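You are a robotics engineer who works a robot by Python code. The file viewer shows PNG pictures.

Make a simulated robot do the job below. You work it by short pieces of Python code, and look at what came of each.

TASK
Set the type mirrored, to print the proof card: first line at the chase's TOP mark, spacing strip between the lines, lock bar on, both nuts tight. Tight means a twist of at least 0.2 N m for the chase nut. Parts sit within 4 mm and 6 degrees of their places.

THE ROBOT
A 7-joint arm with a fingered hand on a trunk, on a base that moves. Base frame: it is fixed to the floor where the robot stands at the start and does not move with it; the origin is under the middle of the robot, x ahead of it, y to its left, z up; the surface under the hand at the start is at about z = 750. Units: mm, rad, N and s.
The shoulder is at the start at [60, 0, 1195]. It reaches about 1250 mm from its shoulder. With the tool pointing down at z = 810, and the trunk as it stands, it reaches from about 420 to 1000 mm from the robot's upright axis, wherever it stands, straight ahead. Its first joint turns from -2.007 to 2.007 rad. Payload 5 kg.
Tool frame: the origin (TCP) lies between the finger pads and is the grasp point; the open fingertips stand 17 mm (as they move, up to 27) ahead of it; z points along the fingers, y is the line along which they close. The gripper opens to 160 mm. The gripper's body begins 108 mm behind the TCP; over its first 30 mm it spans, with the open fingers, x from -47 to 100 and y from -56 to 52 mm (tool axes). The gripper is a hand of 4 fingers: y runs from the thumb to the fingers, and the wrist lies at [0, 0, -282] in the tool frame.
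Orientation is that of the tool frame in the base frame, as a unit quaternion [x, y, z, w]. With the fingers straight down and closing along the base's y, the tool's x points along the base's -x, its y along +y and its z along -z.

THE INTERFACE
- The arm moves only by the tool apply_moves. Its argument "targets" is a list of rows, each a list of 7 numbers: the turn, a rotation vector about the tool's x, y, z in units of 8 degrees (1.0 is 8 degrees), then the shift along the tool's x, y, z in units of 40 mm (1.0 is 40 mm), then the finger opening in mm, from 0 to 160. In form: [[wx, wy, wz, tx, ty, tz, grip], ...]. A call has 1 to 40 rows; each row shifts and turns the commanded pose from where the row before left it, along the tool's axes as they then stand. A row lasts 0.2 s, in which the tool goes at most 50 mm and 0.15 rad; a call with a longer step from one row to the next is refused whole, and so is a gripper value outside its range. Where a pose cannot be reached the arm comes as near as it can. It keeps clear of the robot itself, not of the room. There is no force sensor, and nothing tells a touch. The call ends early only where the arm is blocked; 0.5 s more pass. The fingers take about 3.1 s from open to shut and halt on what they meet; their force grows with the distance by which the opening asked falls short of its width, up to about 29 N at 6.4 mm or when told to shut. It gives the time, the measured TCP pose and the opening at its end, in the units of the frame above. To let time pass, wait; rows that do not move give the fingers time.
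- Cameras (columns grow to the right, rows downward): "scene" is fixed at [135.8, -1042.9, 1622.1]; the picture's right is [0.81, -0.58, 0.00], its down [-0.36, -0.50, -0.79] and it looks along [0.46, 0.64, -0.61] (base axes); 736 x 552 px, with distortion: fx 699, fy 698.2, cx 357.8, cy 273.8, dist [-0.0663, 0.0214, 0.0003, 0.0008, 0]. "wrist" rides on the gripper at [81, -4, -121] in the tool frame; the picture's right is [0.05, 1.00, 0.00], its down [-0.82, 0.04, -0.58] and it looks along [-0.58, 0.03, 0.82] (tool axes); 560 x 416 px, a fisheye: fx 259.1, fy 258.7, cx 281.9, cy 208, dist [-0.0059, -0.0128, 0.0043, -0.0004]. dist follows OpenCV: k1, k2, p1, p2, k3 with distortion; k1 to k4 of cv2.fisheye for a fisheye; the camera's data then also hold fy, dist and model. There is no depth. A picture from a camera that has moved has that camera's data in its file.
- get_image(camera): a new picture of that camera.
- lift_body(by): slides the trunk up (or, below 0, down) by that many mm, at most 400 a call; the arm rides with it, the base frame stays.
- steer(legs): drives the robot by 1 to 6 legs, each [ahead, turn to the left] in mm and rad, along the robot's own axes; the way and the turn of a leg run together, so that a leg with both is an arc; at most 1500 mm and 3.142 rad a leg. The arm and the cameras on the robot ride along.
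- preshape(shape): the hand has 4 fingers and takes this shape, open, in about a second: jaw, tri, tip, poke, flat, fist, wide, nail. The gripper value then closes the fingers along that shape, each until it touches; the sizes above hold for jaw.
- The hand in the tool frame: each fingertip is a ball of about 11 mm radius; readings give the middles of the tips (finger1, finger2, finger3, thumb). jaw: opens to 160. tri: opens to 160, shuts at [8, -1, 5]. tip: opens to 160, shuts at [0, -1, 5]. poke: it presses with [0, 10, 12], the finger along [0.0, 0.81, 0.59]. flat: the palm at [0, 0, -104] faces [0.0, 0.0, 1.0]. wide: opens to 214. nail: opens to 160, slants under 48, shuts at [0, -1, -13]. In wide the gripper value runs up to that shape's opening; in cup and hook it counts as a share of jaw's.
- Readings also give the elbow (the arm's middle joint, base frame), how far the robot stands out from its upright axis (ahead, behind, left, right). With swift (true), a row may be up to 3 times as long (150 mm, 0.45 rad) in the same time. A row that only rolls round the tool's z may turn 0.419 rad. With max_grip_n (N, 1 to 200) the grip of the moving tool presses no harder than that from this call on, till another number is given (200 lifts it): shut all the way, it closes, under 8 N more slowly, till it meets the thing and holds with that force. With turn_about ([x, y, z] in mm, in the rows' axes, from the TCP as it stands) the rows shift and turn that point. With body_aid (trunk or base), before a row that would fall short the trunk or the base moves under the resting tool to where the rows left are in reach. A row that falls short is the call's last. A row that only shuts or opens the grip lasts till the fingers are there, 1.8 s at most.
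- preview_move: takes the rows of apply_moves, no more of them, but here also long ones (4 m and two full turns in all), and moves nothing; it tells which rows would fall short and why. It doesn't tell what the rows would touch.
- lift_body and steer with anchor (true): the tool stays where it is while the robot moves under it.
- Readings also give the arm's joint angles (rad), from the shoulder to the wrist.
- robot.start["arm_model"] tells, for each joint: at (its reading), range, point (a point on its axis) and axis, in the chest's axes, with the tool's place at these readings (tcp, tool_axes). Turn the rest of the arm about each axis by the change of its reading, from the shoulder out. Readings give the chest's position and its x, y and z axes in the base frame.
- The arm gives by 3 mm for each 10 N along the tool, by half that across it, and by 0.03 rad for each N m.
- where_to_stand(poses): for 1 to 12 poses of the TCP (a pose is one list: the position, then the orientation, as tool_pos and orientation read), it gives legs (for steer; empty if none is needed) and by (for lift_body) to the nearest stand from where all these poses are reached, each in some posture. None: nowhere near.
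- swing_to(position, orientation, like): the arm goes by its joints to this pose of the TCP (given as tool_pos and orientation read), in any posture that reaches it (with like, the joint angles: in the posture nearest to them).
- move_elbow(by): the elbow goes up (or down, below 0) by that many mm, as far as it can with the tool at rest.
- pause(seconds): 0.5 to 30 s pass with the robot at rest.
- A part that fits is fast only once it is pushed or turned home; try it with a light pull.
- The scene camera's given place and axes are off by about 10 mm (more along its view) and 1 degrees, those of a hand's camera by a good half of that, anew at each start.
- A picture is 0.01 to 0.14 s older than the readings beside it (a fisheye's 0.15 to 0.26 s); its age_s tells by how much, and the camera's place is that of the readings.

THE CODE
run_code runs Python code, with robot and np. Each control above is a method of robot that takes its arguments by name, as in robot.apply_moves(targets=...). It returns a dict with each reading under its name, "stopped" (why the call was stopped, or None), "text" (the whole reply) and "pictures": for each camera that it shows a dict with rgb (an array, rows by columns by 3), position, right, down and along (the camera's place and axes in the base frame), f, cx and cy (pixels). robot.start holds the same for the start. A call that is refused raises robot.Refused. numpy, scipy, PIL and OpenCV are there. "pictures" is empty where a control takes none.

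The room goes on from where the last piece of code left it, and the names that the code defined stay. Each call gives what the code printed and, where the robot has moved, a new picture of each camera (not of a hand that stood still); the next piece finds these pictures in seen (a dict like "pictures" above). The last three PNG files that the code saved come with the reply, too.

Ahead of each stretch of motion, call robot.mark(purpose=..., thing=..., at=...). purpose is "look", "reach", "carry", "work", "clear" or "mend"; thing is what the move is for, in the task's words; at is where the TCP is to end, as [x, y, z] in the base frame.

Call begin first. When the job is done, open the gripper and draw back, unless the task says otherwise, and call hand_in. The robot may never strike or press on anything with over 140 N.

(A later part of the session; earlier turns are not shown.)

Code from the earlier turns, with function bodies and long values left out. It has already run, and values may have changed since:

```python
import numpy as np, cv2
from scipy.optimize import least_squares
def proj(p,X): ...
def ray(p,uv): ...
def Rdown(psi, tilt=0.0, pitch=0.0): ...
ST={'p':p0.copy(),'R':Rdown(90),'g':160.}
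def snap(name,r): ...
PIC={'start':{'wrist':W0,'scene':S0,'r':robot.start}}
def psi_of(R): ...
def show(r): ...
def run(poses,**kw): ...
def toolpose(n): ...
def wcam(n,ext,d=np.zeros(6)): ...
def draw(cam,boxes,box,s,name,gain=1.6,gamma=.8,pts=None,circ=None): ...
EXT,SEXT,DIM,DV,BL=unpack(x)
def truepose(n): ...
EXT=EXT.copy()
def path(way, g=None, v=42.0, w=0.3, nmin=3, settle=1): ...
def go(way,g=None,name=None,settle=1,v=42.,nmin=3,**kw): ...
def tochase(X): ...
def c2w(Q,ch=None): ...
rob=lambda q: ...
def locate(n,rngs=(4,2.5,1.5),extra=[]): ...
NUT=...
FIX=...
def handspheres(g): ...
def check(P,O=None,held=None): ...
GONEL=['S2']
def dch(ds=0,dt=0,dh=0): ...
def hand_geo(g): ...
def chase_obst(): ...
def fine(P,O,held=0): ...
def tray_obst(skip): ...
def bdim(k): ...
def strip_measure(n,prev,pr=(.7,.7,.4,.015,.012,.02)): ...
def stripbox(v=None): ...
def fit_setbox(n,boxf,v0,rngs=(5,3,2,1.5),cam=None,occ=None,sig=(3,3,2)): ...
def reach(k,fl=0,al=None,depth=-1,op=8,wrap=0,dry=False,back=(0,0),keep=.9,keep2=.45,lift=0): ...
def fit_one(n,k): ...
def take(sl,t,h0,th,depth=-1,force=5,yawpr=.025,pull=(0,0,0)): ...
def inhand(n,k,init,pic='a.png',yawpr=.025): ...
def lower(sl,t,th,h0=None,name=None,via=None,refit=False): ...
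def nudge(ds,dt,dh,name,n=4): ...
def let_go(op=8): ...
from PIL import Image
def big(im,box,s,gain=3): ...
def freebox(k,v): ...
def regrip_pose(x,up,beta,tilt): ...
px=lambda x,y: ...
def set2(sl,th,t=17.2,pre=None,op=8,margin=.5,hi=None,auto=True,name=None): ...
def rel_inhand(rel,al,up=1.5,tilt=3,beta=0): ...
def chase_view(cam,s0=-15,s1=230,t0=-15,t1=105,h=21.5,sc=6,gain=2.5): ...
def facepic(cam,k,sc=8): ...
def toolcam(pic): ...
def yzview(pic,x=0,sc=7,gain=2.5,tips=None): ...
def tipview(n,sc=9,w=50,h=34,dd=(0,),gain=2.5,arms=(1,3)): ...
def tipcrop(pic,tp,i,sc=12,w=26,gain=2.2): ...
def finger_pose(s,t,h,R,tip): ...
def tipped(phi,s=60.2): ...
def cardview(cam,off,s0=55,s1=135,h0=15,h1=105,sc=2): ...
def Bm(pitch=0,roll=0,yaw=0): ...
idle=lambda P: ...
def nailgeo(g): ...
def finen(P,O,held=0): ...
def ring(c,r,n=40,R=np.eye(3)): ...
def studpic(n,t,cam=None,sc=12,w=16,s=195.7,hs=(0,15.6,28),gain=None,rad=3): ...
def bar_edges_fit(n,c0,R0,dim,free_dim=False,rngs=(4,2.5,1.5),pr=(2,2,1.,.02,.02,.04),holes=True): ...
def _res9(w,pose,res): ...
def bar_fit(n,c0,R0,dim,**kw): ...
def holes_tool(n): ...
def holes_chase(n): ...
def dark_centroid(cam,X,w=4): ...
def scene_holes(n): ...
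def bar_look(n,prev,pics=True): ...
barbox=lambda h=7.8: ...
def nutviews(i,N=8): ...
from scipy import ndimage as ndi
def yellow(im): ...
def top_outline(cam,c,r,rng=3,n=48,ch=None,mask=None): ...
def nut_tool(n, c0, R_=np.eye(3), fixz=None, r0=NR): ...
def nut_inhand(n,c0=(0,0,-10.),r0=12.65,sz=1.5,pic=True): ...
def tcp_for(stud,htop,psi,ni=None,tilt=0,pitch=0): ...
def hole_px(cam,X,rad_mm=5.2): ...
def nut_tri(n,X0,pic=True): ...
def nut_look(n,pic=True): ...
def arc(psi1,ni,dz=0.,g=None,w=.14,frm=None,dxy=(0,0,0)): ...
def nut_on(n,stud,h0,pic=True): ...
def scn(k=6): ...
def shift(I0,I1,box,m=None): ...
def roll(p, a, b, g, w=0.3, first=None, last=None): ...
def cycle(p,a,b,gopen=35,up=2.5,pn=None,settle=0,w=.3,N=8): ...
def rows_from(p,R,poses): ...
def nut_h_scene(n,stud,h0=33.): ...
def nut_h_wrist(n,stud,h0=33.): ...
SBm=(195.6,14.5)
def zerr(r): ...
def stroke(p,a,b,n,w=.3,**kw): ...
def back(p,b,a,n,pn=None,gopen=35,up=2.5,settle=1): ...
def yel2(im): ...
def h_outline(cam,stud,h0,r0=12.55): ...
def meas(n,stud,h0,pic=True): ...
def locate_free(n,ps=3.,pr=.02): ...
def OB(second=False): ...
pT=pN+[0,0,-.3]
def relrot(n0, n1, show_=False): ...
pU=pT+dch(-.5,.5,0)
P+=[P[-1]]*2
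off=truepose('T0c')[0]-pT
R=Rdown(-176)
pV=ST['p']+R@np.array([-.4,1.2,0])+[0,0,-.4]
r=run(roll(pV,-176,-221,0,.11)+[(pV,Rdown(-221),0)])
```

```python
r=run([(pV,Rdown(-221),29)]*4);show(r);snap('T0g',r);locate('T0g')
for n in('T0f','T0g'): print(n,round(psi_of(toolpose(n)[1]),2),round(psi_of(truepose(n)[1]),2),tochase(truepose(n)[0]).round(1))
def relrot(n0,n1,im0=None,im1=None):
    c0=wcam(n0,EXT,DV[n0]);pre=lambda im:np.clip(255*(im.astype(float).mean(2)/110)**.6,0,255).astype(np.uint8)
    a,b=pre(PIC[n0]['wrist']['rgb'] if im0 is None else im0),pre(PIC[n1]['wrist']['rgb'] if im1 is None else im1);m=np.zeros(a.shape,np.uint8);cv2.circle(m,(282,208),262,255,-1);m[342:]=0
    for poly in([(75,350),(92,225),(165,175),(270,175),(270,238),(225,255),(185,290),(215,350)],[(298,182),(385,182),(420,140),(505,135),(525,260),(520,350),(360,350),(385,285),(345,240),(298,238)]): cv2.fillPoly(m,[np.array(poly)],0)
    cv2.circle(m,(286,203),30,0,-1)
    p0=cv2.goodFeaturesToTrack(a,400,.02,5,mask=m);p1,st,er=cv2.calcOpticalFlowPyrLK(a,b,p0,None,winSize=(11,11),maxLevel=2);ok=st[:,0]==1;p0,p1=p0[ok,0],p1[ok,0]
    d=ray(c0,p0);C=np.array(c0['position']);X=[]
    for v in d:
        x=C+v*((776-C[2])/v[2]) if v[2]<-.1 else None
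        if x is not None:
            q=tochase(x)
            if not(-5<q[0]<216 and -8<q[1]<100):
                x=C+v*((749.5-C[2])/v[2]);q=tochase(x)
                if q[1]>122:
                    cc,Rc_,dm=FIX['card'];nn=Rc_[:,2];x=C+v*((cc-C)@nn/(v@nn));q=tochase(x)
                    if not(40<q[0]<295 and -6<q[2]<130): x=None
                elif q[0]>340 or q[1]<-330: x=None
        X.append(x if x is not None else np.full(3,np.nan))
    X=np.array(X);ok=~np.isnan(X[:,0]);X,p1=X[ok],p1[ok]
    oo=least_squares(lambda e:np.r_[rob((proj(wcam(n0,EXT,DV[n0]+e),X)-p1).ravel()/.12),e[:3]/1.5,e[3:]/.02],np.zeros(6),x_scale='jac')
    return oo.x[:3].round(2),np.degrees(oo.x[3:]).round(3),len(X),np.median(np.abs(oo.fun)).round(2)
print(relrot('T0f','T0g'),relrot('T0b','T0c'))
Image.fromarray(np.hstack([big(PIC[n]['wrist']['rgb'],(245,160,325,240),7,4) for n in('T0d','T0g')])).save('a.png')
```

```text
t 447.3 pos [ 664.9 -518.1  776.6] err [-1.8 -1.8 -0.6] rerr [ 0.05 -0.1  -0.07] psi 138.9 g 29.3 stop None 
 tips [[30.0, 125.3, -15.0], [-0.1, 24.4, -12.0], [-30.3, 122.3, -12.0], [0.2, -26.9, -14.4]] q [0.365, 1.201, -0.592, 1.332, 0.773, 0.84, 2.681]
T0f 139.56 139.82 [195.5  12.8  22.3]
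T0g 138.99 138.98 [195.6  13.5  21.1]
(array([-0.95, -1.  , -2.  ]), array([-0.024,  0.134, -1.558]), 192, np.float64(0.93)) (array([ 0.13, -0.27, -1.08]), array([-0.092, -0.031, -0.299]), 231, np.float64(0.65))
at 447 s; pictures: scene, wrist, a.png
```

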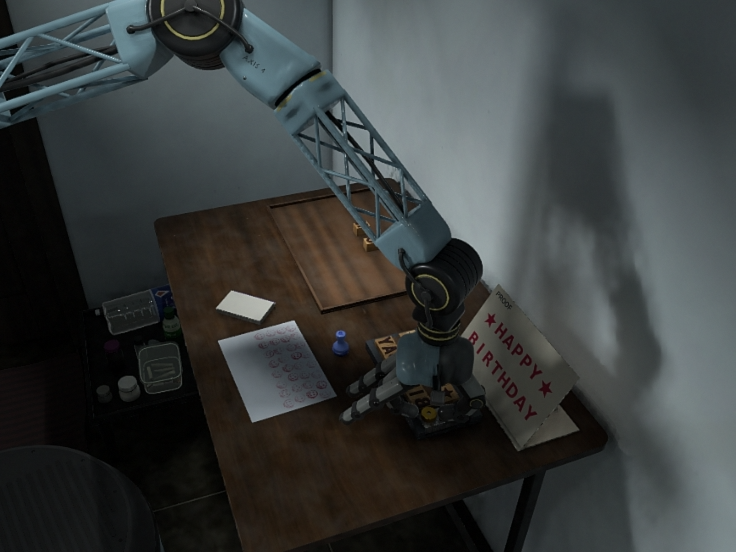

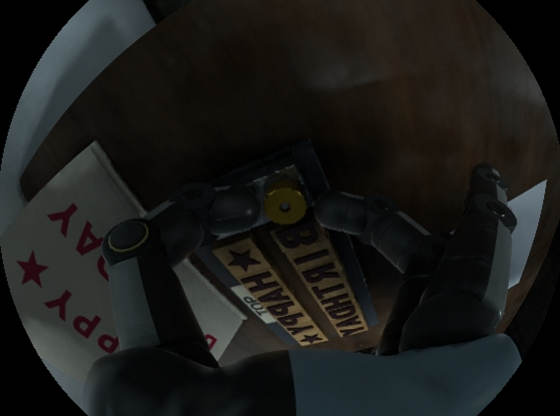

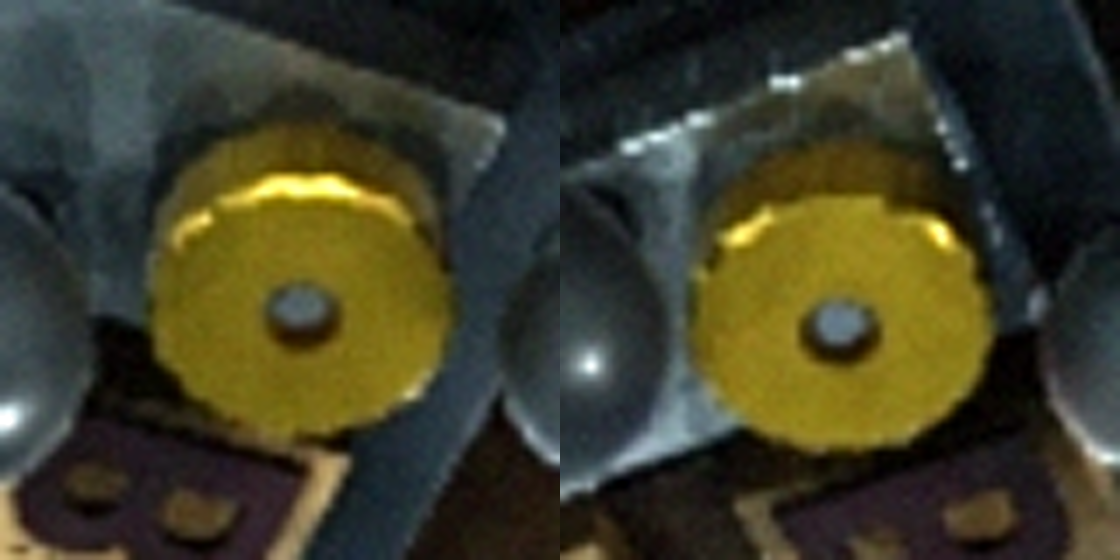

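```python
off=truepose('T0g')[0]-pV;print(off)
pW=pV+dch(0,.3,-1.7)
P1=[(pV,Rdown(-215),29),(pV+(pW-pV)*.5,Rdown(-209),29),(pW,Rdown(-206),29),(pW,Rdown(-206),0)]+[(pW,Rdown(-206),0)]*3
P2=roll(pW,-206,-229,0,.09);P2+=[P2[-1]]*3
print(finen([(p+off,R,g) for p,R,g in P1],OB(),17),finen([(p+off,R,g) for p,R,g in P2],OB(),17),finen([(pW+off,Rdown(-229),27)],OB()))
r=run(P1);show(r);snap('T0h',r)
r=run(P2);ST['ang']=np.array([-229.,0,0]);show(r);snap('T0i',r)
for n in('T0h','T0i'):
    locate(n);print(n,round(psi_of(toolpose(n)[1]),2),round(psi_of(truepose(n)[1]),2),tochase(truepose(n)[0]).round(1))
Image.fromarray(np.hstack([big(PIC[n]['wrist']['rgb'],(225,140,345,260),5,3.5) for n in('T0h','T0i')])).save('a.png')
Image.fromarray(np.hstack([big(PIC[n]['scene']['rgb'],(400,380,480,445),8,3.5) for n in('T0h','T0i')])).save('c.png')
```

```text
[ 1.89188038 -3.9673024  -0.95532383]
{'T:bar': 0.8, 'T:stud': 0.9, 'F:bar': 1.1, 'F:bot': 4.6, 'F:type': 6.6} {'T:bar': 0.8, 'F:bar': 1.0, 'F:relief': 1.2, 'F:type': 1.4, 'T:stud': 3.3} {'T:bar': 0.8, 'F:bar': 1.2, 'F:relief': 1.6, 'F:type': 1.7, 'F:bot': 4.6}
t 450.0 pos [ 667.2 -518.6  772.8] err [ 0.2 -2.3 -2.7] rerr [-0.1  -0.06 -0.5 ] psi 153.5 g 16.8 stop None 
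 tips [[30.2, 104.0, 1.0], [-0.5, 19.4, -12.1], [-30.2, 100.6, 1.6], [-0.5, -22.0, -14.7]] q [0.391, 1.19, -0.545, 1.328, 0.717, 0.819, 2.456]
t 451.9 pos [ 665.6 -519.   775. ] err [-1.4 -2.7 -0.5] rerr [-0.13 -0.29  0.47] psi 131.5 g 15.5 stop None 
 tips [[29.5, 94.7, 4.3], [-0.2, 18.5, -11.8], [-30.3, 98.4, 3.8], [-0.5, -22.0, -14.7]] q [0.353, 1.21, -0.614, 1.332, 0.803, 0.848, 2.796]
T0h 153.62 153.63 [198.3  13.2  18.8]
T0i 131.47 131.44 [195.9  11.6  21.4]
at 452 s; pictures: scene, wrist, a.png, c.png
```

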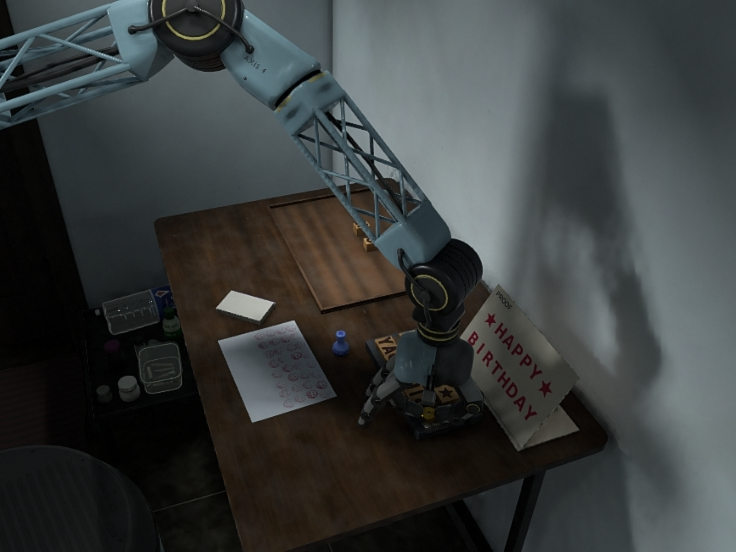

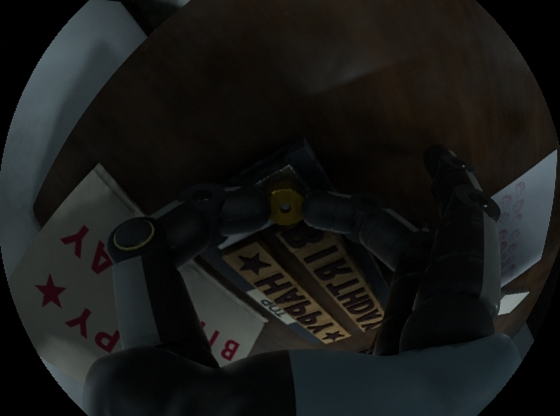

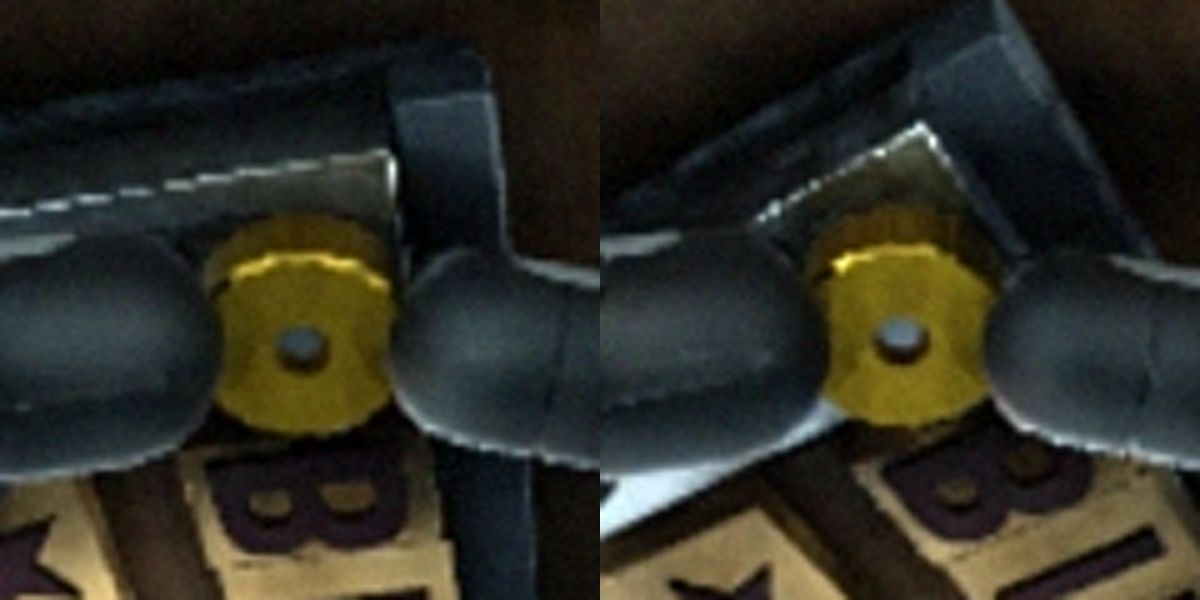

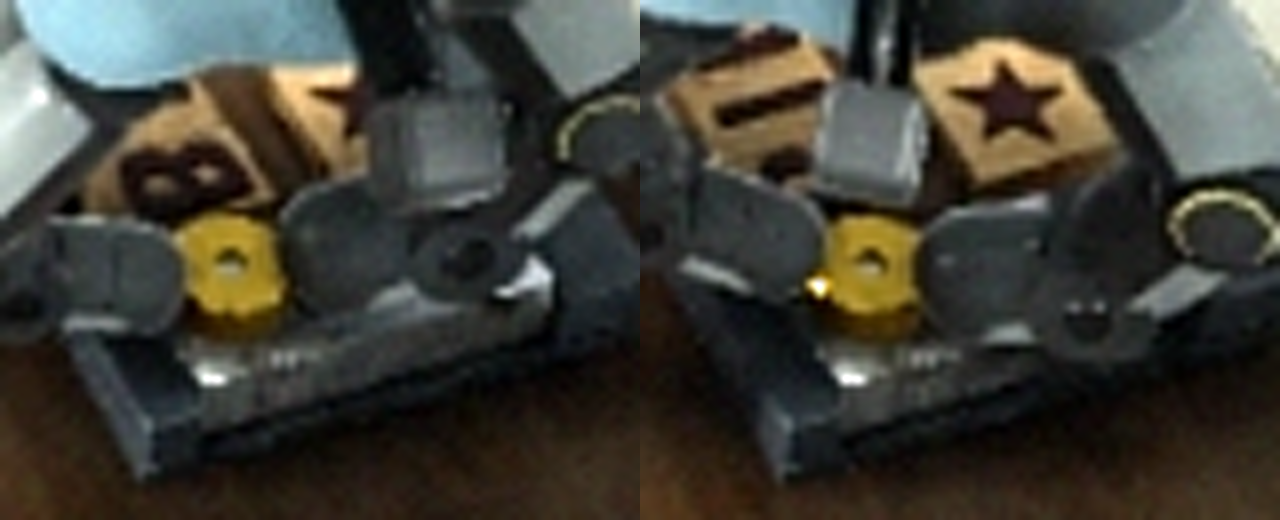

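```python
robot.mark(purpose='clear',thing='first chase nut',at=ST['p'].round(0).tolist())
snap('T0i2',PIC['T0i']['r']);locate('T0i2')
r=run([(pW,Rdown(-229),26)]*3);show(r);snap('T0j',r);locate('T0j')
for n in('T0i','T0i2','T0j'): print(n,round(psi_of(toolpose(n)[1]),2),round(psi_of(truepose(n)[1]),2),tochase(truepose(n)[0]).round(1))
print(relrot('T0i2','T0j'),relrot('T0i','T0i2'))
Image.fromarray(np.hstack([big(PIC[n]['wrist']['rgb'],(245,160,325,240),7,4) for n in('T0g','T0j')])).save('a.png')
```

```text
t 453.8 pos [ 666.3 -518.   774.5] err [-0.7 -1.7 -1. ] rerr [-0.03 -0.25 -0.04] psi 131.0 g 26.1 stop None 
 tips [[30.2, 123.9, -13.9], [-0.1, 22.7, -12.3], [-29.4, 123.9, -14.0], [-0.4, -26.9, -13.2]] q [0.353, 1.213, -0.616, 1.33, 0.803, 0.852, 2.803]
T0i 131.47 131.44 [195.9  11.6  21.4]
T0i2 131.47 131.43 [195.7  11.6  21.4]
T0j 131.17 131.13 [195.8  11.6  20.2]
(array([ 0.15, -0.07, -1.28]), array([ 0.075,  0.044, -0.364]), 152, np.float64(0.58)) (array([ 0.06, -0.06, -0.03]), array([0.024, 0.019, 0.043]), 156, np.float64(0.51))
at 454 s; pictures: scene, wrist, a.png
```

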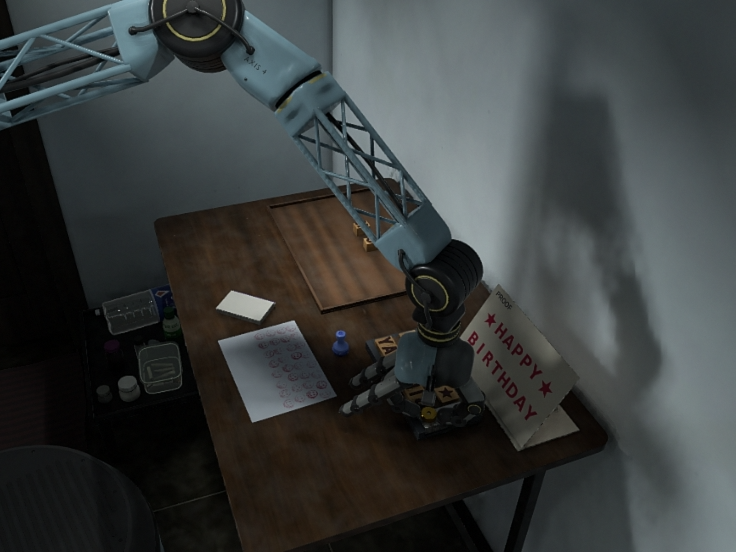

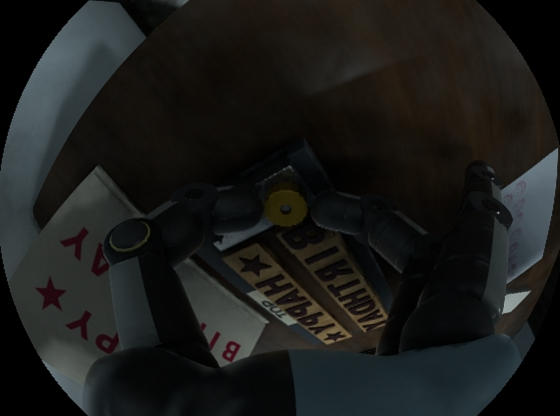

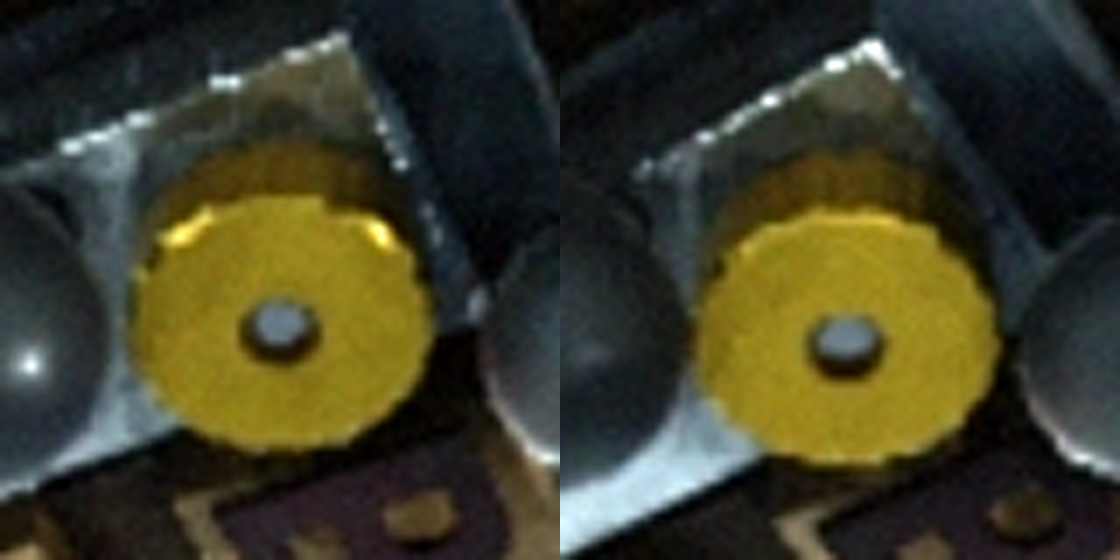

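```python
def radial(n,stud,h0,N=240,img=None):
    cam=wcam(n,EXT,DV[n]);ch=yel2(cam['rgb'] if img is None else img);y=h_outline(cam,stud,h0);C=np.array(cam['position']);v=c2w([*stud,h0])-C;side=np.cross([0,0,1],v);side/=np.linalg.norm(side)
    y=h_outline(cam,stud,y[0]);c=c2w([*stud,y[0]])+side*y[1]
    a=np.linspace(0,2*np.pi,N,endpoint=False);rr=np.arange(10.4,14.7,.1)
    X=c+np.stack([rr[None]*np.cos(a)[:,None],rr[None]*np.sin(a)[:,None],0*a[:,None]*rr[None]],-1);U=proj(cam,X.reshape(-1,3));V=ndi.map_coordinates(ch,[U[:,1],U[:,0]],order=3).reshape(N,-1)
    rel=np.degrees((a-np.arctan2(-v[1],-v[0])+np.pi)%(2*np.pi)-np.pi)
    hi=np.median(V[:,:4]);lo=ndi.uniform_filter1d(V[:,-4:].mean(1),15,mode='wrap');e=10.4+.1*((V-lo[:,None])/(hi-lo[:,None]).clip(5)).clip(-.2,1.2).sum(1)
    e=e-ndi.gaussian_filter1d(e,8,mode='wrap');w=(abs(rel)>75)*1.
    return a,e,w,V
names_=[('N0t',34),('N0v',33.3),('N0w',32.8),('N0x0',32.3),('N0x1',31.7),('N0b5',31.3),('N0b6',30.7),('N0b7',30.2),('N0b8',29.7),('N0b9',29.4),('N0b10',29.4),('T0c',29.4),('T0d',30),('T0g',29.6),('T0j',29.6)]
S={}
for n,h0 in names_:
    a,e,w,V=radial(n,SBm,h0);S[n]=np.array([(e*w*np.exp(-1j*k*a)).sum()/w.sum()*2 for k in range(60)])
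pw=np.mean([abs(s) for s in S.values()],0);print({k:round(pw[k],3) for k in range(8,45)})
for k in np.argsort(-pw)[:2]:
    print('k',k,[(n,round(abs(s[k]),2),round((-np.degrees(np.angle(s[k]))/k)%(360/k),1)) for n,s in S.items()])
```

```text
{8: np.float64(0.025), 9: np.float64(0.031), 10: np.float64(0.036), 11: np.float64(0.04), 12: np.float64(0.035), 13: np.float64(0.029), 14: np.float64(0.026), 15: np.float64(0.03), 16: np.float64(0.029), 17: np.float64(0.046), 18: np.float64(0.104), 19: np.float64(0.091), 20: np.float64(0.028), 21: np.float64(0.02), 22: np.float64(0.019), 23: np.float64(0.021), 24: np.float64(0.014), 25: np.float64(0.017), 26: np.float64(0.015), 27: np.float64(0.015), 28: np.float64(0.015), 29: np.float64(0.01), 30: np.float64(0.011), 31: np.float64(0.011), 32: np.float64(0.01), 33: np.float64(0.008), 34: np.float64(0.007), 35: np.float64(0.008), 36: np.float64(0.006), 37: np.float64(0.007), 38: np.float64(0.007), 39: np.float64(0.006), 40: np.float64(0.007), 41: np.float64(0.006), 42: np.float64(0.007), 43: np.float64(0.006), 44: np.float64(0.005)}
k 18 [('N0t', np.float64(0.12), np.float64(18.3)), ('N0v', np.float64(0.1), np.float64(17.4)), ('N0w', np.float64(0.09), np.float64(16.8)), ('N0x0', np.float64(0.09), np.float64(19.2)), ('N0x1', np.float64(0.11), np.float64(4.1)), ('N0b5', np.float64(0.12), np.float64(18.0)), ('N0b6', np.float64(0.1), np.float64(18.5)), ('N0b7', np.float64(0.12), np.float64(16.1)), ('N0b8', np.float64(0.1), np.float64(14.1)), ('N0b9', np.float64(0.12), np.float64(18.5)), ('N0b10', np.float64(0.11), np.float64(16.9)), ('T0c', np.float64(0.1), np.float64(5.8)), ('T0d', np.float64(0.09), np.float64(8.5)), ('T0g', np.float64(0.1), np.float64(17.9)), ('T0j', np.float64(0.08), np.float64(13.9))]
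k 19 [('N0t', np.float64(0.12), np.float64(9.4)), ('N0v', np.float64(0.1), np.float64(9.1)), ('N0w', np.float64(0.09), np.float64(8.1)), ('N0x0', np.float64(0.09), np.float64(10.2)), ('N0x1', np.float64(0.07), np.float64(14.7)), ('N0b5', np.float64(0.08), np.float64(9.3)), ('N0b6', np.float64(0.08), np.float64(8.9)), ('N0b7', np.float64(0.12), np.float64(7.1)), ('N0b8', np.float64(0.1), np.float64(5.6)), ('N0b9', np.float64(0.09), np.float64(9.0)), ('N0b10', np.float64(0.08), np.float64(7.5)), ('T0c', np.float64(0.09), np.float64(15.1)), ('T0d', np.float64(0.1), np.float64(13.3)), ('T0g', np.float64(0.09), np.float64(0.8)), ('T0j', np.float64(0.07), np.float64(15.4))]
at 454 s; pictures: none, as the robot has not moved
```

```python
def unwrap(n,stud,h0,img=None):
    cam=wcam(n,EXT,DV[n]);C=np.array(cam['position']);v=c2w([*stud,h0])-C;side=np.cross([0,0,1],v);side/=np.linalg.norm(side)
    y=h_outline(cam,stud,h0);y=h_outline(cam,stud,y[0]);c=c2w([*stud,y[0]])+side*y[1]
    a=np.radians(np.arange(-300,60,.3));prof=[(r_,0) for r_ in np.arange(10.5,12.55,.06)]+[(12.55,-z) for z in np.arange(0,9,.15)];prof2=[(r_,0) for r_ in np.arange(10.5,14.6,.06)]
    im=(cam['rgb'] if img is None else img).astype(np.float32);a0=np.arctan2(-v[1],-v[0]);rel=np.degrees((a-a0+np.pi)%(2*np.pi)-np.pi)
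    M=len(prof);pr2=np.array([(r_,0) for r_ in np.linspace(10.5,14.6,M)]);pr1=np.array(prof)
    PR=np.where((abs(rel)<65)[None,:,None],pr1[:,None,:],pr2[:,None,:])
    X=c+np.stack([PR[...,0]*np.cos(a)[None],PR[...,0]*np.sin(a)[None],PR[...,1]],-1);U=proj(cam,X.reshape(-1,3)).reshape(M,-1,2).astype(np.float32)
    o=cv2.remap(im,U[...,0],U[...,1],cv2.INTER_CUBIC);o=np.clip(o/np.percentile(o[:10,:,0],50)*170,0,255).astype(np.uint8)
    for d in range(-300,60,20): o[:6,int((d+300)/.3):int((d+300)/.3)+2]=(0,0,255)
    cv2.putText(o,n,(2,24),0,.6,(255,255,255),1);return o
L=[('N0b8',29.7),('N0b9',29.4),('N0b10',29.4),('T0a',29.4),('T0b',29.4),('T0c',29.4),('T0d',30),('T0e',30),('T0f',29.6),('T0g',29.6),('T0h',29.6),('T0i',29.6),('T0j',29.6)]
Image.fromarray(np.vstack([unwrap(n,SBm,h0) for n,h0 in L])).save('a.png')
```

```text
at 454 s; pictures: a.png
```

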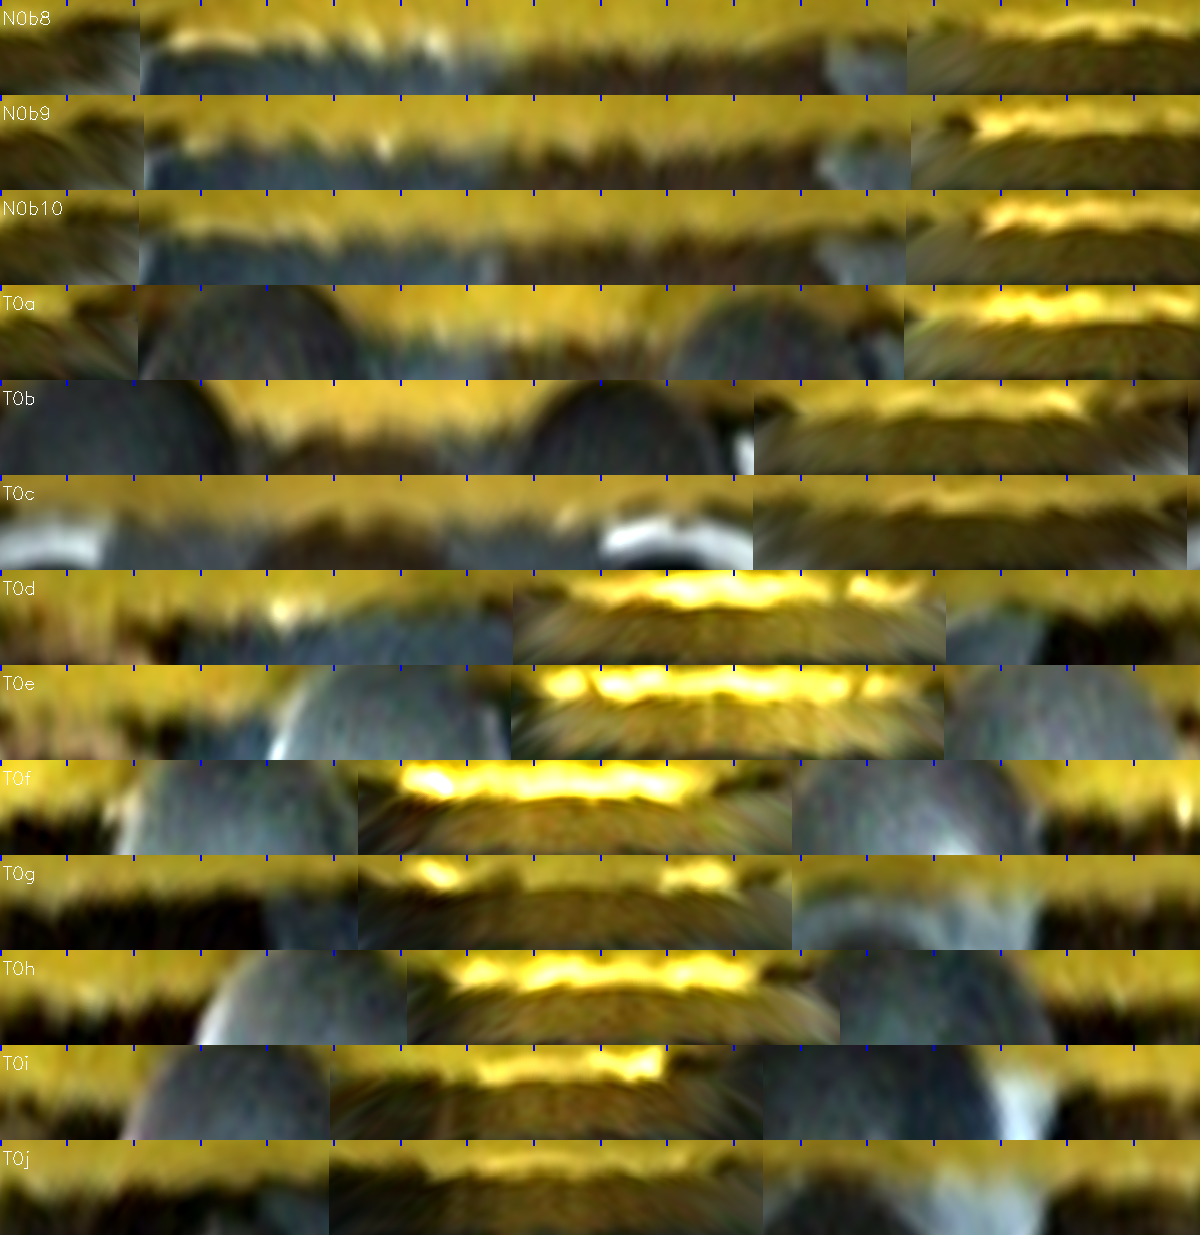

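```python
for g in(5,12,20,34):
    T_,F_=hand_geo(g);print(g,'T',[(np.round(a,1).tolist(),b) for a,b in T_][:1],[(np.round(a,1).tolist(),b) for a,b in T_][5:]);print(g,'F',[(np.round(a,1).tolist(),b) for a,b in F_][:1],[(np.round(a,1).tolist(),b) for a,b in F_][5:]);
    if g==12: break
C_,a_=handspheres(34);print(np.c_[C_,a_].round(0).tolist())
n1=NUT[1];OT={k:v for k,v in tray_obst(GONEL).items() if k not in('nut0','nut1')}
for ps,pi_ in((-104,0),(-104,-6),(-104,-10),(-114,-10),(-94,-10),(76,0)):
    R=Rdown(ps,0,pi_);p=n1-R@np.array([0,-1,7.6]);Pq=[(p,R,g) for g in(18,34)];print(ps,pi_,check(Pq,OT),fine(Pq,OT))
```

```text
5 T [([0.0, -14.7, 4.0], np.float64(13.0))] [([0.0, -23.4, -13.9], np.float64(13.833333333333334)), ([0.0, -25.2, -17.5], np.float64(14.0)), ([0.0, -25.2, -17.5], np.float64(14.0)), ([0.0, -30.2, -21.6], np.float64(14.333333333333334)), ([0.0, -35.2, -25.7], np.float64(14.666666666666668)), ([0.0, -40.1, -29.8], np.float64(15.0)), ([0.0, -45.1, -33.8], np.float64(15.333333333333332)), ([0.0, -50.1, -37.9], np.float64(15.666666666666666)), ([0.0, -55.1, -42.0], np.float64(16.0)), ([0.0, -55.1, -42.0], np.float64(16.0)), ([0.0, -52.9, -51.7], np.float64(15.833333333333334)), ([0.0, -50.7, -61.3], np.float64(15.666666666666668)), ([0.0, -48.5, -71.0], np.float64(15.5)), ([0.0, -46.4, -80.7], np.float64(15.333333333333334)), ([0.0, -44.2, -90.3], np.float64(15.166666666666666)), ([0.0, -42.0, -100.0], np.float64(15.0)), ([-4.0, -22.9, 14.7], 1.0), ([0.0, -22.9, 14.7], 1.0), ([4.0, -22.9, 14.7], 1.0), ([-4.0, -20.2, 20.0], 1.0), ([0.0, -20.2, 20.0], 1.0), ([4.0, -20.2, 20.0], 1.0)]
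5 F [([0.0, 12.1, 6.2], np.float64(10.0))] [([0.0, 27.6, -10.4], np.float64(10.833333333333334)), ([0.0, 30.7, -13.7], np.float64(11.0)), ([0.0, 30.7, -13.7], np.float64(11.0)), ([0.0, 35.5, -18.1], np.float64(11.333333333333334)), ([0.0, 40.4, -22.5], np.float64(11.666666666666668)), ([0.0, 45.2, -26.8], np.float64(12.0)), ([0.0, 50.0, -31.2], np.float64(12.333333333333332)), ([0.0, 54.8, -35.6], np.float64(12.666666666666666)), ([0.0, 59.7, -40.0], np.float64(13.0)), ([0.0, 59.7, -40.0], np.float64(13.0)), ([0.0, 57.2, -50.0], np.float64(13.0)), ([0.0, 54.8, -60.0], np.float64(13.0)), ([0.0, 52.3, -70.0], np.float64(13.0)), ([0.0, 49.9, -80.0], np.float64(13.0)), ([0.0, 47.4, -90.0], np.float64(13.0)), ([0.0, 45.0, -100.0], np.float64(13.0)), ([-4.0, 15.9, 16.5], 1.0), ([0.0, 15.9, 16.5], 1.0), ([4.0, 15.9, 16.5], 1.0), ([-4.0, 12.6, 20.1], 1.0), ([0.0, 12.6, 20.1], 1.0), ([4.0, 12.6, 20.1], 1.0)]
12 T [([0.0, -18.2, 4.0], np.float64(13.0))] [([0.0, -27.0, -13.9], np.float64(13.833333333333334)), ([0.0, -28.7, -17.5], np.float64(14.0)), ([0.0, -28.7, -17.5], np.float64(14.0)), ([0.0, -33.4, -21.6], np.float64(14.333333333333334)), ([0.0, -38.1, -25.7], np.float64(14.666666666666668)), ([0.0, -42.9, -29.8], np.float64(15.0)), ([0.0, -47.6, -33.8], np.float64(15.333333333333332)), ([0.0, -52.3, -37.9], np.float64(15.666666666666666)), ([0.0, -57.0, -42.0], np.float64(16.0)), ([0.0, -57.0, -42.0], np.float64(16.0)), ([0.0, -54.5, -51.7], np.float64(15.833333333333334)), ([0.0, -52.0, -61.3], np.float64(15.666666666666668)), ([0.0, -49.5, -71.0], np.float64(15.5)), ([0.0, -47.0, -80.7], np.float64(15.333333333333334)), ([0.0, -44.5, -90.3], np.float64(15.166666666666666)), ([0.0, -42.0, -100.0], np.float64(15.0)), ([-4.0, -26.4, 14.7], 1.0), ([0.0, -26.4, 14.7], 1.0), ([4.0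, -26.4, 14.7], 1.0), ([-4.0, -23.7, 20.0], 1.0), ([0.0, -23.7, 20.0], 1.0), ([4.0, -23.7, 20.0], 1.0)]
12 F [([0.0, 15.6, 6.2], np.float64(10.0))] [([0.0, 31.1, -10.4], np.float64(10.833333333333334)), ([0.0, 34.2, -13.7], np.float64(11.0)), ([0.0, 34.2, -13.7], np.float64(11.0)), ([0.0, 38.8, -18.1], np.float64(11.333333333333334)), ([0.0, 43.3, -22.5], np.float64(11.666666666666668)), ([0.0, 47.9, -26.8], np.float64(12.0)), ([0.0, 52.5, -31.2], np.float64(12.333333333333332)), ([0.0, 57.0, -35.6], np.float64(12.666666666666666)), ([0.0, 61.6, -40.0], np.float64(13.0)), ([0.0, 61.6, -40.0], np.float64(13.0)), ([0.0, 58.8, -50.0], np.float64(13.0)), ([0.0, 56.1, -60.0], np.float64(13.0)), ([0.0, 53.3, -70.0], np.float64(13.0)), ([0.0, 50.5, -80.0], np.float64(13.0)), ([0.0, 47.8, -90.0], np.float64(13.0)), ([0.0, 45.0, -100.0], np.float64(13.0)), ([-4.0, 19.4, 16.5], 1.0), ([0.0, 19.4, 16.5], 1.0), ([4.0, 19.4, 16.5], 1.0), ([-4.0, 16.1, 20.1], 1.0), ([0.0, 16.1, 20.1], 1.0), ([4.0, 16.1, 20.1], 1.0)]
[[0.0, 28.0, 6.0, 10.0], [0.0, -29.0, 4.0, 13.0], [30.0, 119.0, -10.0, 10.0], [-30.0, 119.0, -10.0, 10.0], [0.0, -45.0, -18.0, 15.0], [0.0, -66.0, -44.0, 19.0], [0.0, -52.0, -80.0, 16.0], [0.0, 44.0, -15.0, 13.0], [0.0, 64.0, -42.0, 14.0], [-30.0, 108.0, -33.0, 15.0], [-30.0, 88.0, -62.0, 16.0], [-30.0, 60.0, -92.0, 16.0], [30.0, 108.0, -33.0, 15.0], [30.0, 88.0, -62.0, 16.0], [30.0, 60.0, -92.0, 16.0], [-25.0, -32.0, -128.0, 28.0], [-25.0, 32.0, -128.0, 28.0], [25.0, -32.0, -128.0, 28.0], [25.0, 32.0, -128.0, 28.0], [82.0, -4.0, -125.0, 24.0], [0.0, 0.0, -200.0, 40.0], [0.0, 0.0, -280.0, 55.0]]
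-104 0 {'E': 0, 'wall': 0, 'rim3': 7, 'N': 45, 'O': 47} {'T:rim3': 7.3, 'F:rim3': 9.4, 'F:E': 32.7, 'T:N': 45.1}
-104 -6 {'E': -3, 'rim3': 8, 'wall': 14, 'N': 44, 'O': 45} {'T:rim3': 7.6, 'F:rim3': 9.5, 'F:E': 32.6, 'T:N': 43.8}
-104 -10 {'E': -5, 'rim3': 8, 'wall': 24, 'N': 42, 'O': 43} {'T:rim3': 7.8, 'F:rim3': 9.6, 'F:E': 32.3, 'T:N': 42.5}
-114 -10 {'rim3': 4, 'E': 6, 'wall': 25, 'O': 36, 'N': 48} {'T:rim3': 3.6, 'F:rim3': 12.8, 'F:E': 33.8, 'F:O': 37.3}
-94 -10 {'E': -1, 'rim3': 5, 'wall': 26, 'N': 35, 'O': 49} {'F:rim3': 5.2, 'T:rim3': 11.0, 'F:E': 32.3, 'T:N': 36.5}
76 0 {'rim3': 7, 'E': 33, 'O': 45, 'N': 47, 'wall': 51} {'T:rim3': 7.3, 'F:rim3': 9.4, 'T:E': 36.2, 'T:O': 44.7}
at 454 s; pictures: none, as the robot has not moved
```

```python
robot.mark(purpose='clear',thing='first chase nut',at=c2w([190,8,75]).round(0).tolist())
way=[(pW+[0,0,14],-229,0,0),(pW+dch(-2,-3,36),-222,0,0),(pW+dch(-8,-8,56),-206,0,0)]
P=path(way,34,v=24,settle=0);off=truepose('T0j')[0]-pW
print(finen([(p+off,R,g) for p,R,g in P[1:]],OB()),check([(P[-1][0],P[-1][1],160)],chase_obst()))
r=go(way,34,v=24,settle=0)
r=robot.preshape(shape='tip');ST['g']=160;print(r['fingertips'],r['tool_pos'],ST['p'])
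snap('M1',r)
R76=Rdown(76);pg=n1-R76@np.array([0,-1,8.6]);print(pg)
way=[(c2w([140,0,92]),-160,0,0),(c2w([20,5,100]),-75,0,0),(c2w([-130,62,100]),0,0,0),(c2w([-275,160,85]),56,0,0),(pg+[-2,-3,42],74,0,0),(pg+[0,2.5,24],76,0,0)]
P=path(way,34,settle=2);print(len(P))
O=dict(chase_obst(),**tray_obst(GONEL));O.pop('nut0',None)
print(check([(p,R,max(34,160-10*i)) for i,(p,R,g) in enumerate(P)],O),fine(P,O))
print(robot.preview_move(targets=rows_from(ST['p'],ST['R'],P[::2]))['text'][:300])
```

```text
{'F:relief': 13.8, 'F:type': 15.1, 'T:bar': 19.3, 'F:bar': 20.5, 'F:bot': 23.2} {'studT': 36, 'S1': 45, 'x1': 46, 'card': 47, 'top': 48}
t 455.5 pos [ 660.8 -509.1  829.7] err [-0.4 -2.5 -1.8] rerr [-0.1  -0.06 -0.09] psi 153.9 g 31.2 stop None 
 tips [[29.2, 125.5, -14.8], [0.0, 27.5, -11.2], [-30.2, 125.4, -15.8], [-0.4, -30.0, -13.3]] q [0.36, 1.096, -0.569, 1.396, 0.691, 0.852, 2.456]
[[29.2, 125.5, -14.8], [-0.5, 88.1, 7.1], [-30.2, 125.4, -15.8], [0.9, -89.4, 4.7]] [661.0, -509.3, 829.6] [ 661.16167512 -506.64433029  831.53295302]
[967.2419219  -47.22970427 775.7       ]
42
{'nut1': 19, 'rim3': 26, 'studT': 37, 'S1': 42, 'x1': 47} {'T:nut1': 18.2, 'F:nut1': 20.1, 'F:rim3': 22.4, 'T:rim3': 22.4}
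every row is in reach
fingertips at the last pose, as now bent (base frame): [[968.0, 82.0, 814.0], [988.0, 39.0, 792.0], [1026.0, 67.0, 814.0], [945.0, -134.0, 794.0]]
at 456 s; pictures: scene, wrist
```

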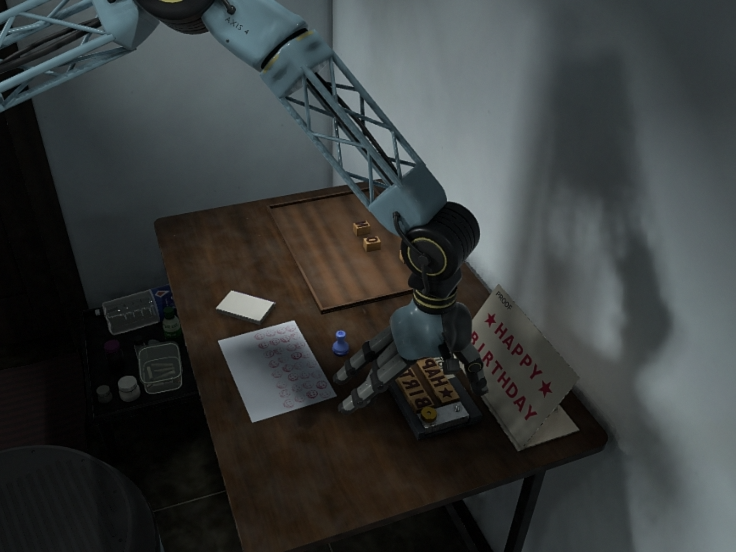

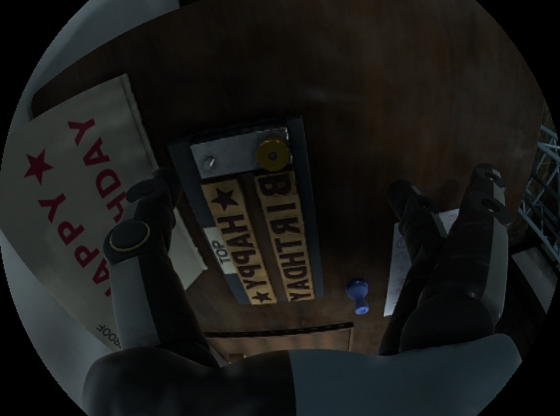

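```python
robot.mark(purpose='reach',thing='second chase nut',at=pg.round(0).tolist())
r=go(way,34,name='N1h',settle=2);print(r['elbow'])
DV['N1h']=np.zeros(6)
x,o=nut_tool('N1h',NUT[1],r0=12.65);x2,_=nut_tool('N1h',NUT[1],fixz=.1,r0=12.65);pt,Rt=toolpose('N1h');print(x.round(2),x2.round(2),len(o),pt.round(1),(Rt.T@(x2-pt)).round(1))
draw(wcam('N1h',EXT,DV['N1h']),[],(200,90,380,240),6,'a.png',gain=2.5,pts=o[:,1:3],circ=[ring(x,12.65),ring(x,3)])
```

```text
t 465.5 pos [966.6 -48.4 796.9] err [-0.6 -3.7 -2.8] rerr [ 0.01  0.11 -0.01] psi 76.0 g 32.6 stop None 
 tips [[30.3, 123.9, -13.6], [0.0, 26.5, 7.3], [-29.8, 123.2, -12.4], [0.4, -29.5, 4.2]] q [0.239, 1.351, 0.504, 0.817, -0.564, 1.079, -1.154]
[543.2, -98.3, 1264.8]
[968.56 -47.11 766.37] [968.18 -47.05 767.1 ] 48 [968.  -46.9 798.3] [-0.3 -0.1 31.2]
at 466 s; pictures: scene, wrist, a.png
```

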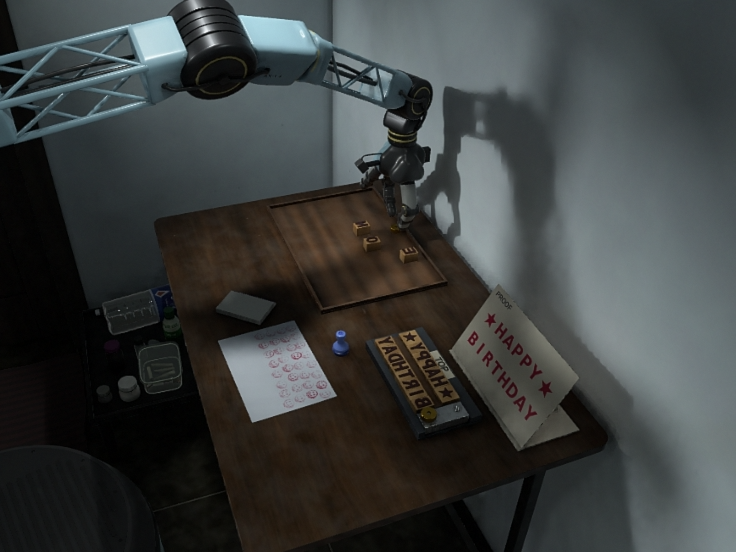

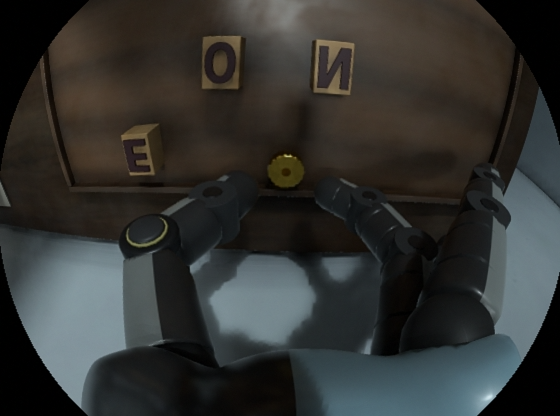

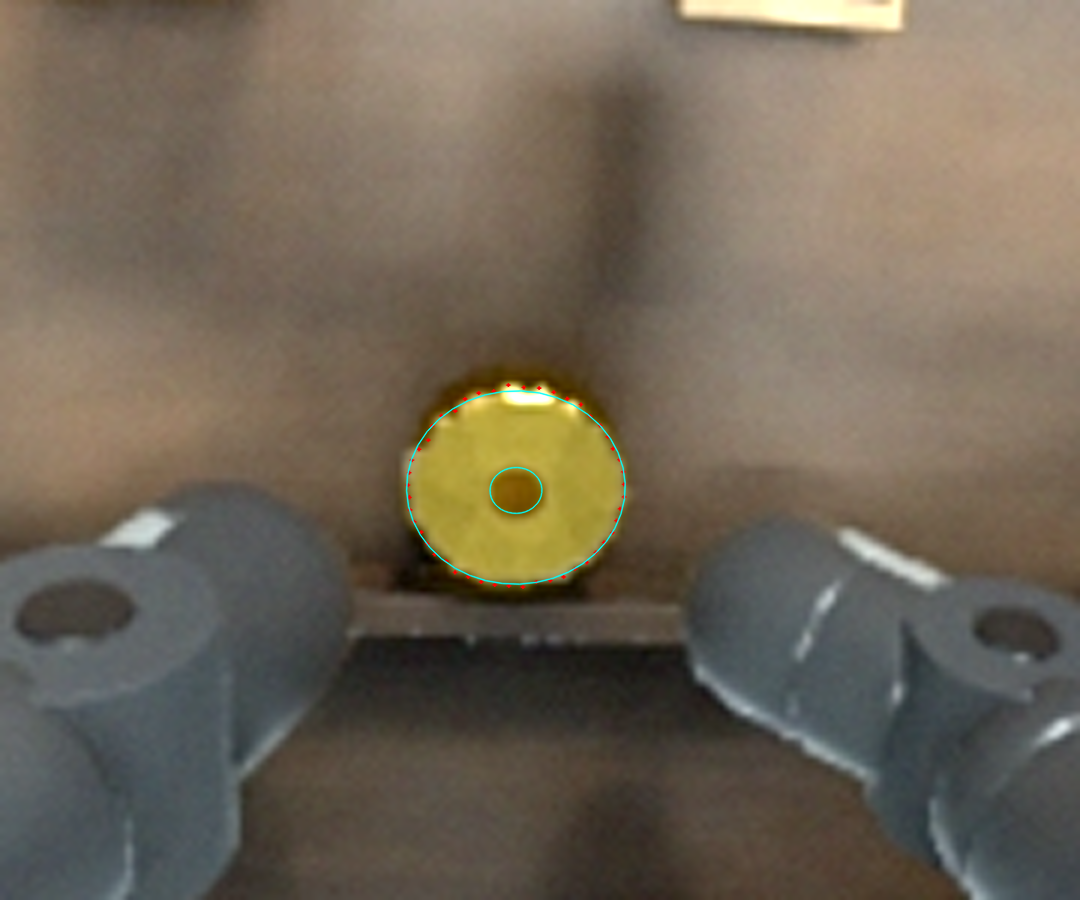

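```python
d=np.array([.2,-.3,-23.0])
go([(ST['p']+d,76,0,0)],32,name='N1g',v=8,settle=2)
DV['N1g']=np.zeros(6)
x,o=nut_tool('N1g',NUT[1],r0=12.65);x2,_=nut_tool('N1g',NUT[1],fixz=.1,r0=12.65);pt,Rt=toolpose('N1g');print(x.round(2),x2.round(2),len(o),pt.round(1),(Rt.T@(x2-pt)).round(1),(Rt.T@(x-pt)).round(1))
draw(wcam('N1g',EXT,DV['N1g']),[],(200,110,380,260),6,'a.png',gain=2.5,pts=o[:,1:3],circ=[ring(x,12.65),ring(x,3)])
```

```text
t 467.2 pos [967.1 -47.7 773.9] err [-0.3 -2.7 -2.8] rerr [ 0.01  0.11 -0.01] psi 76.0 g 32.6 stop None 
 tips [[30.3, 123.9, -13.6], [0.0, 26.5, 7.3], [-29.8, 123.2, -12.4], [0.4, -29.5, 4.2]] q [0.232, 1.384, 0.497, 0.792, -0.564, 1.066, -1.159]
[967.67 -47.86 766.68] [967.42 -47.84 767.1 ] 48 [968.1 -47.6 776.1] [ 0.6 -0.4  9. ] [ 0.3 -0.3  9.4]
at 467 s; pictures: scene, wrist, a.png
```

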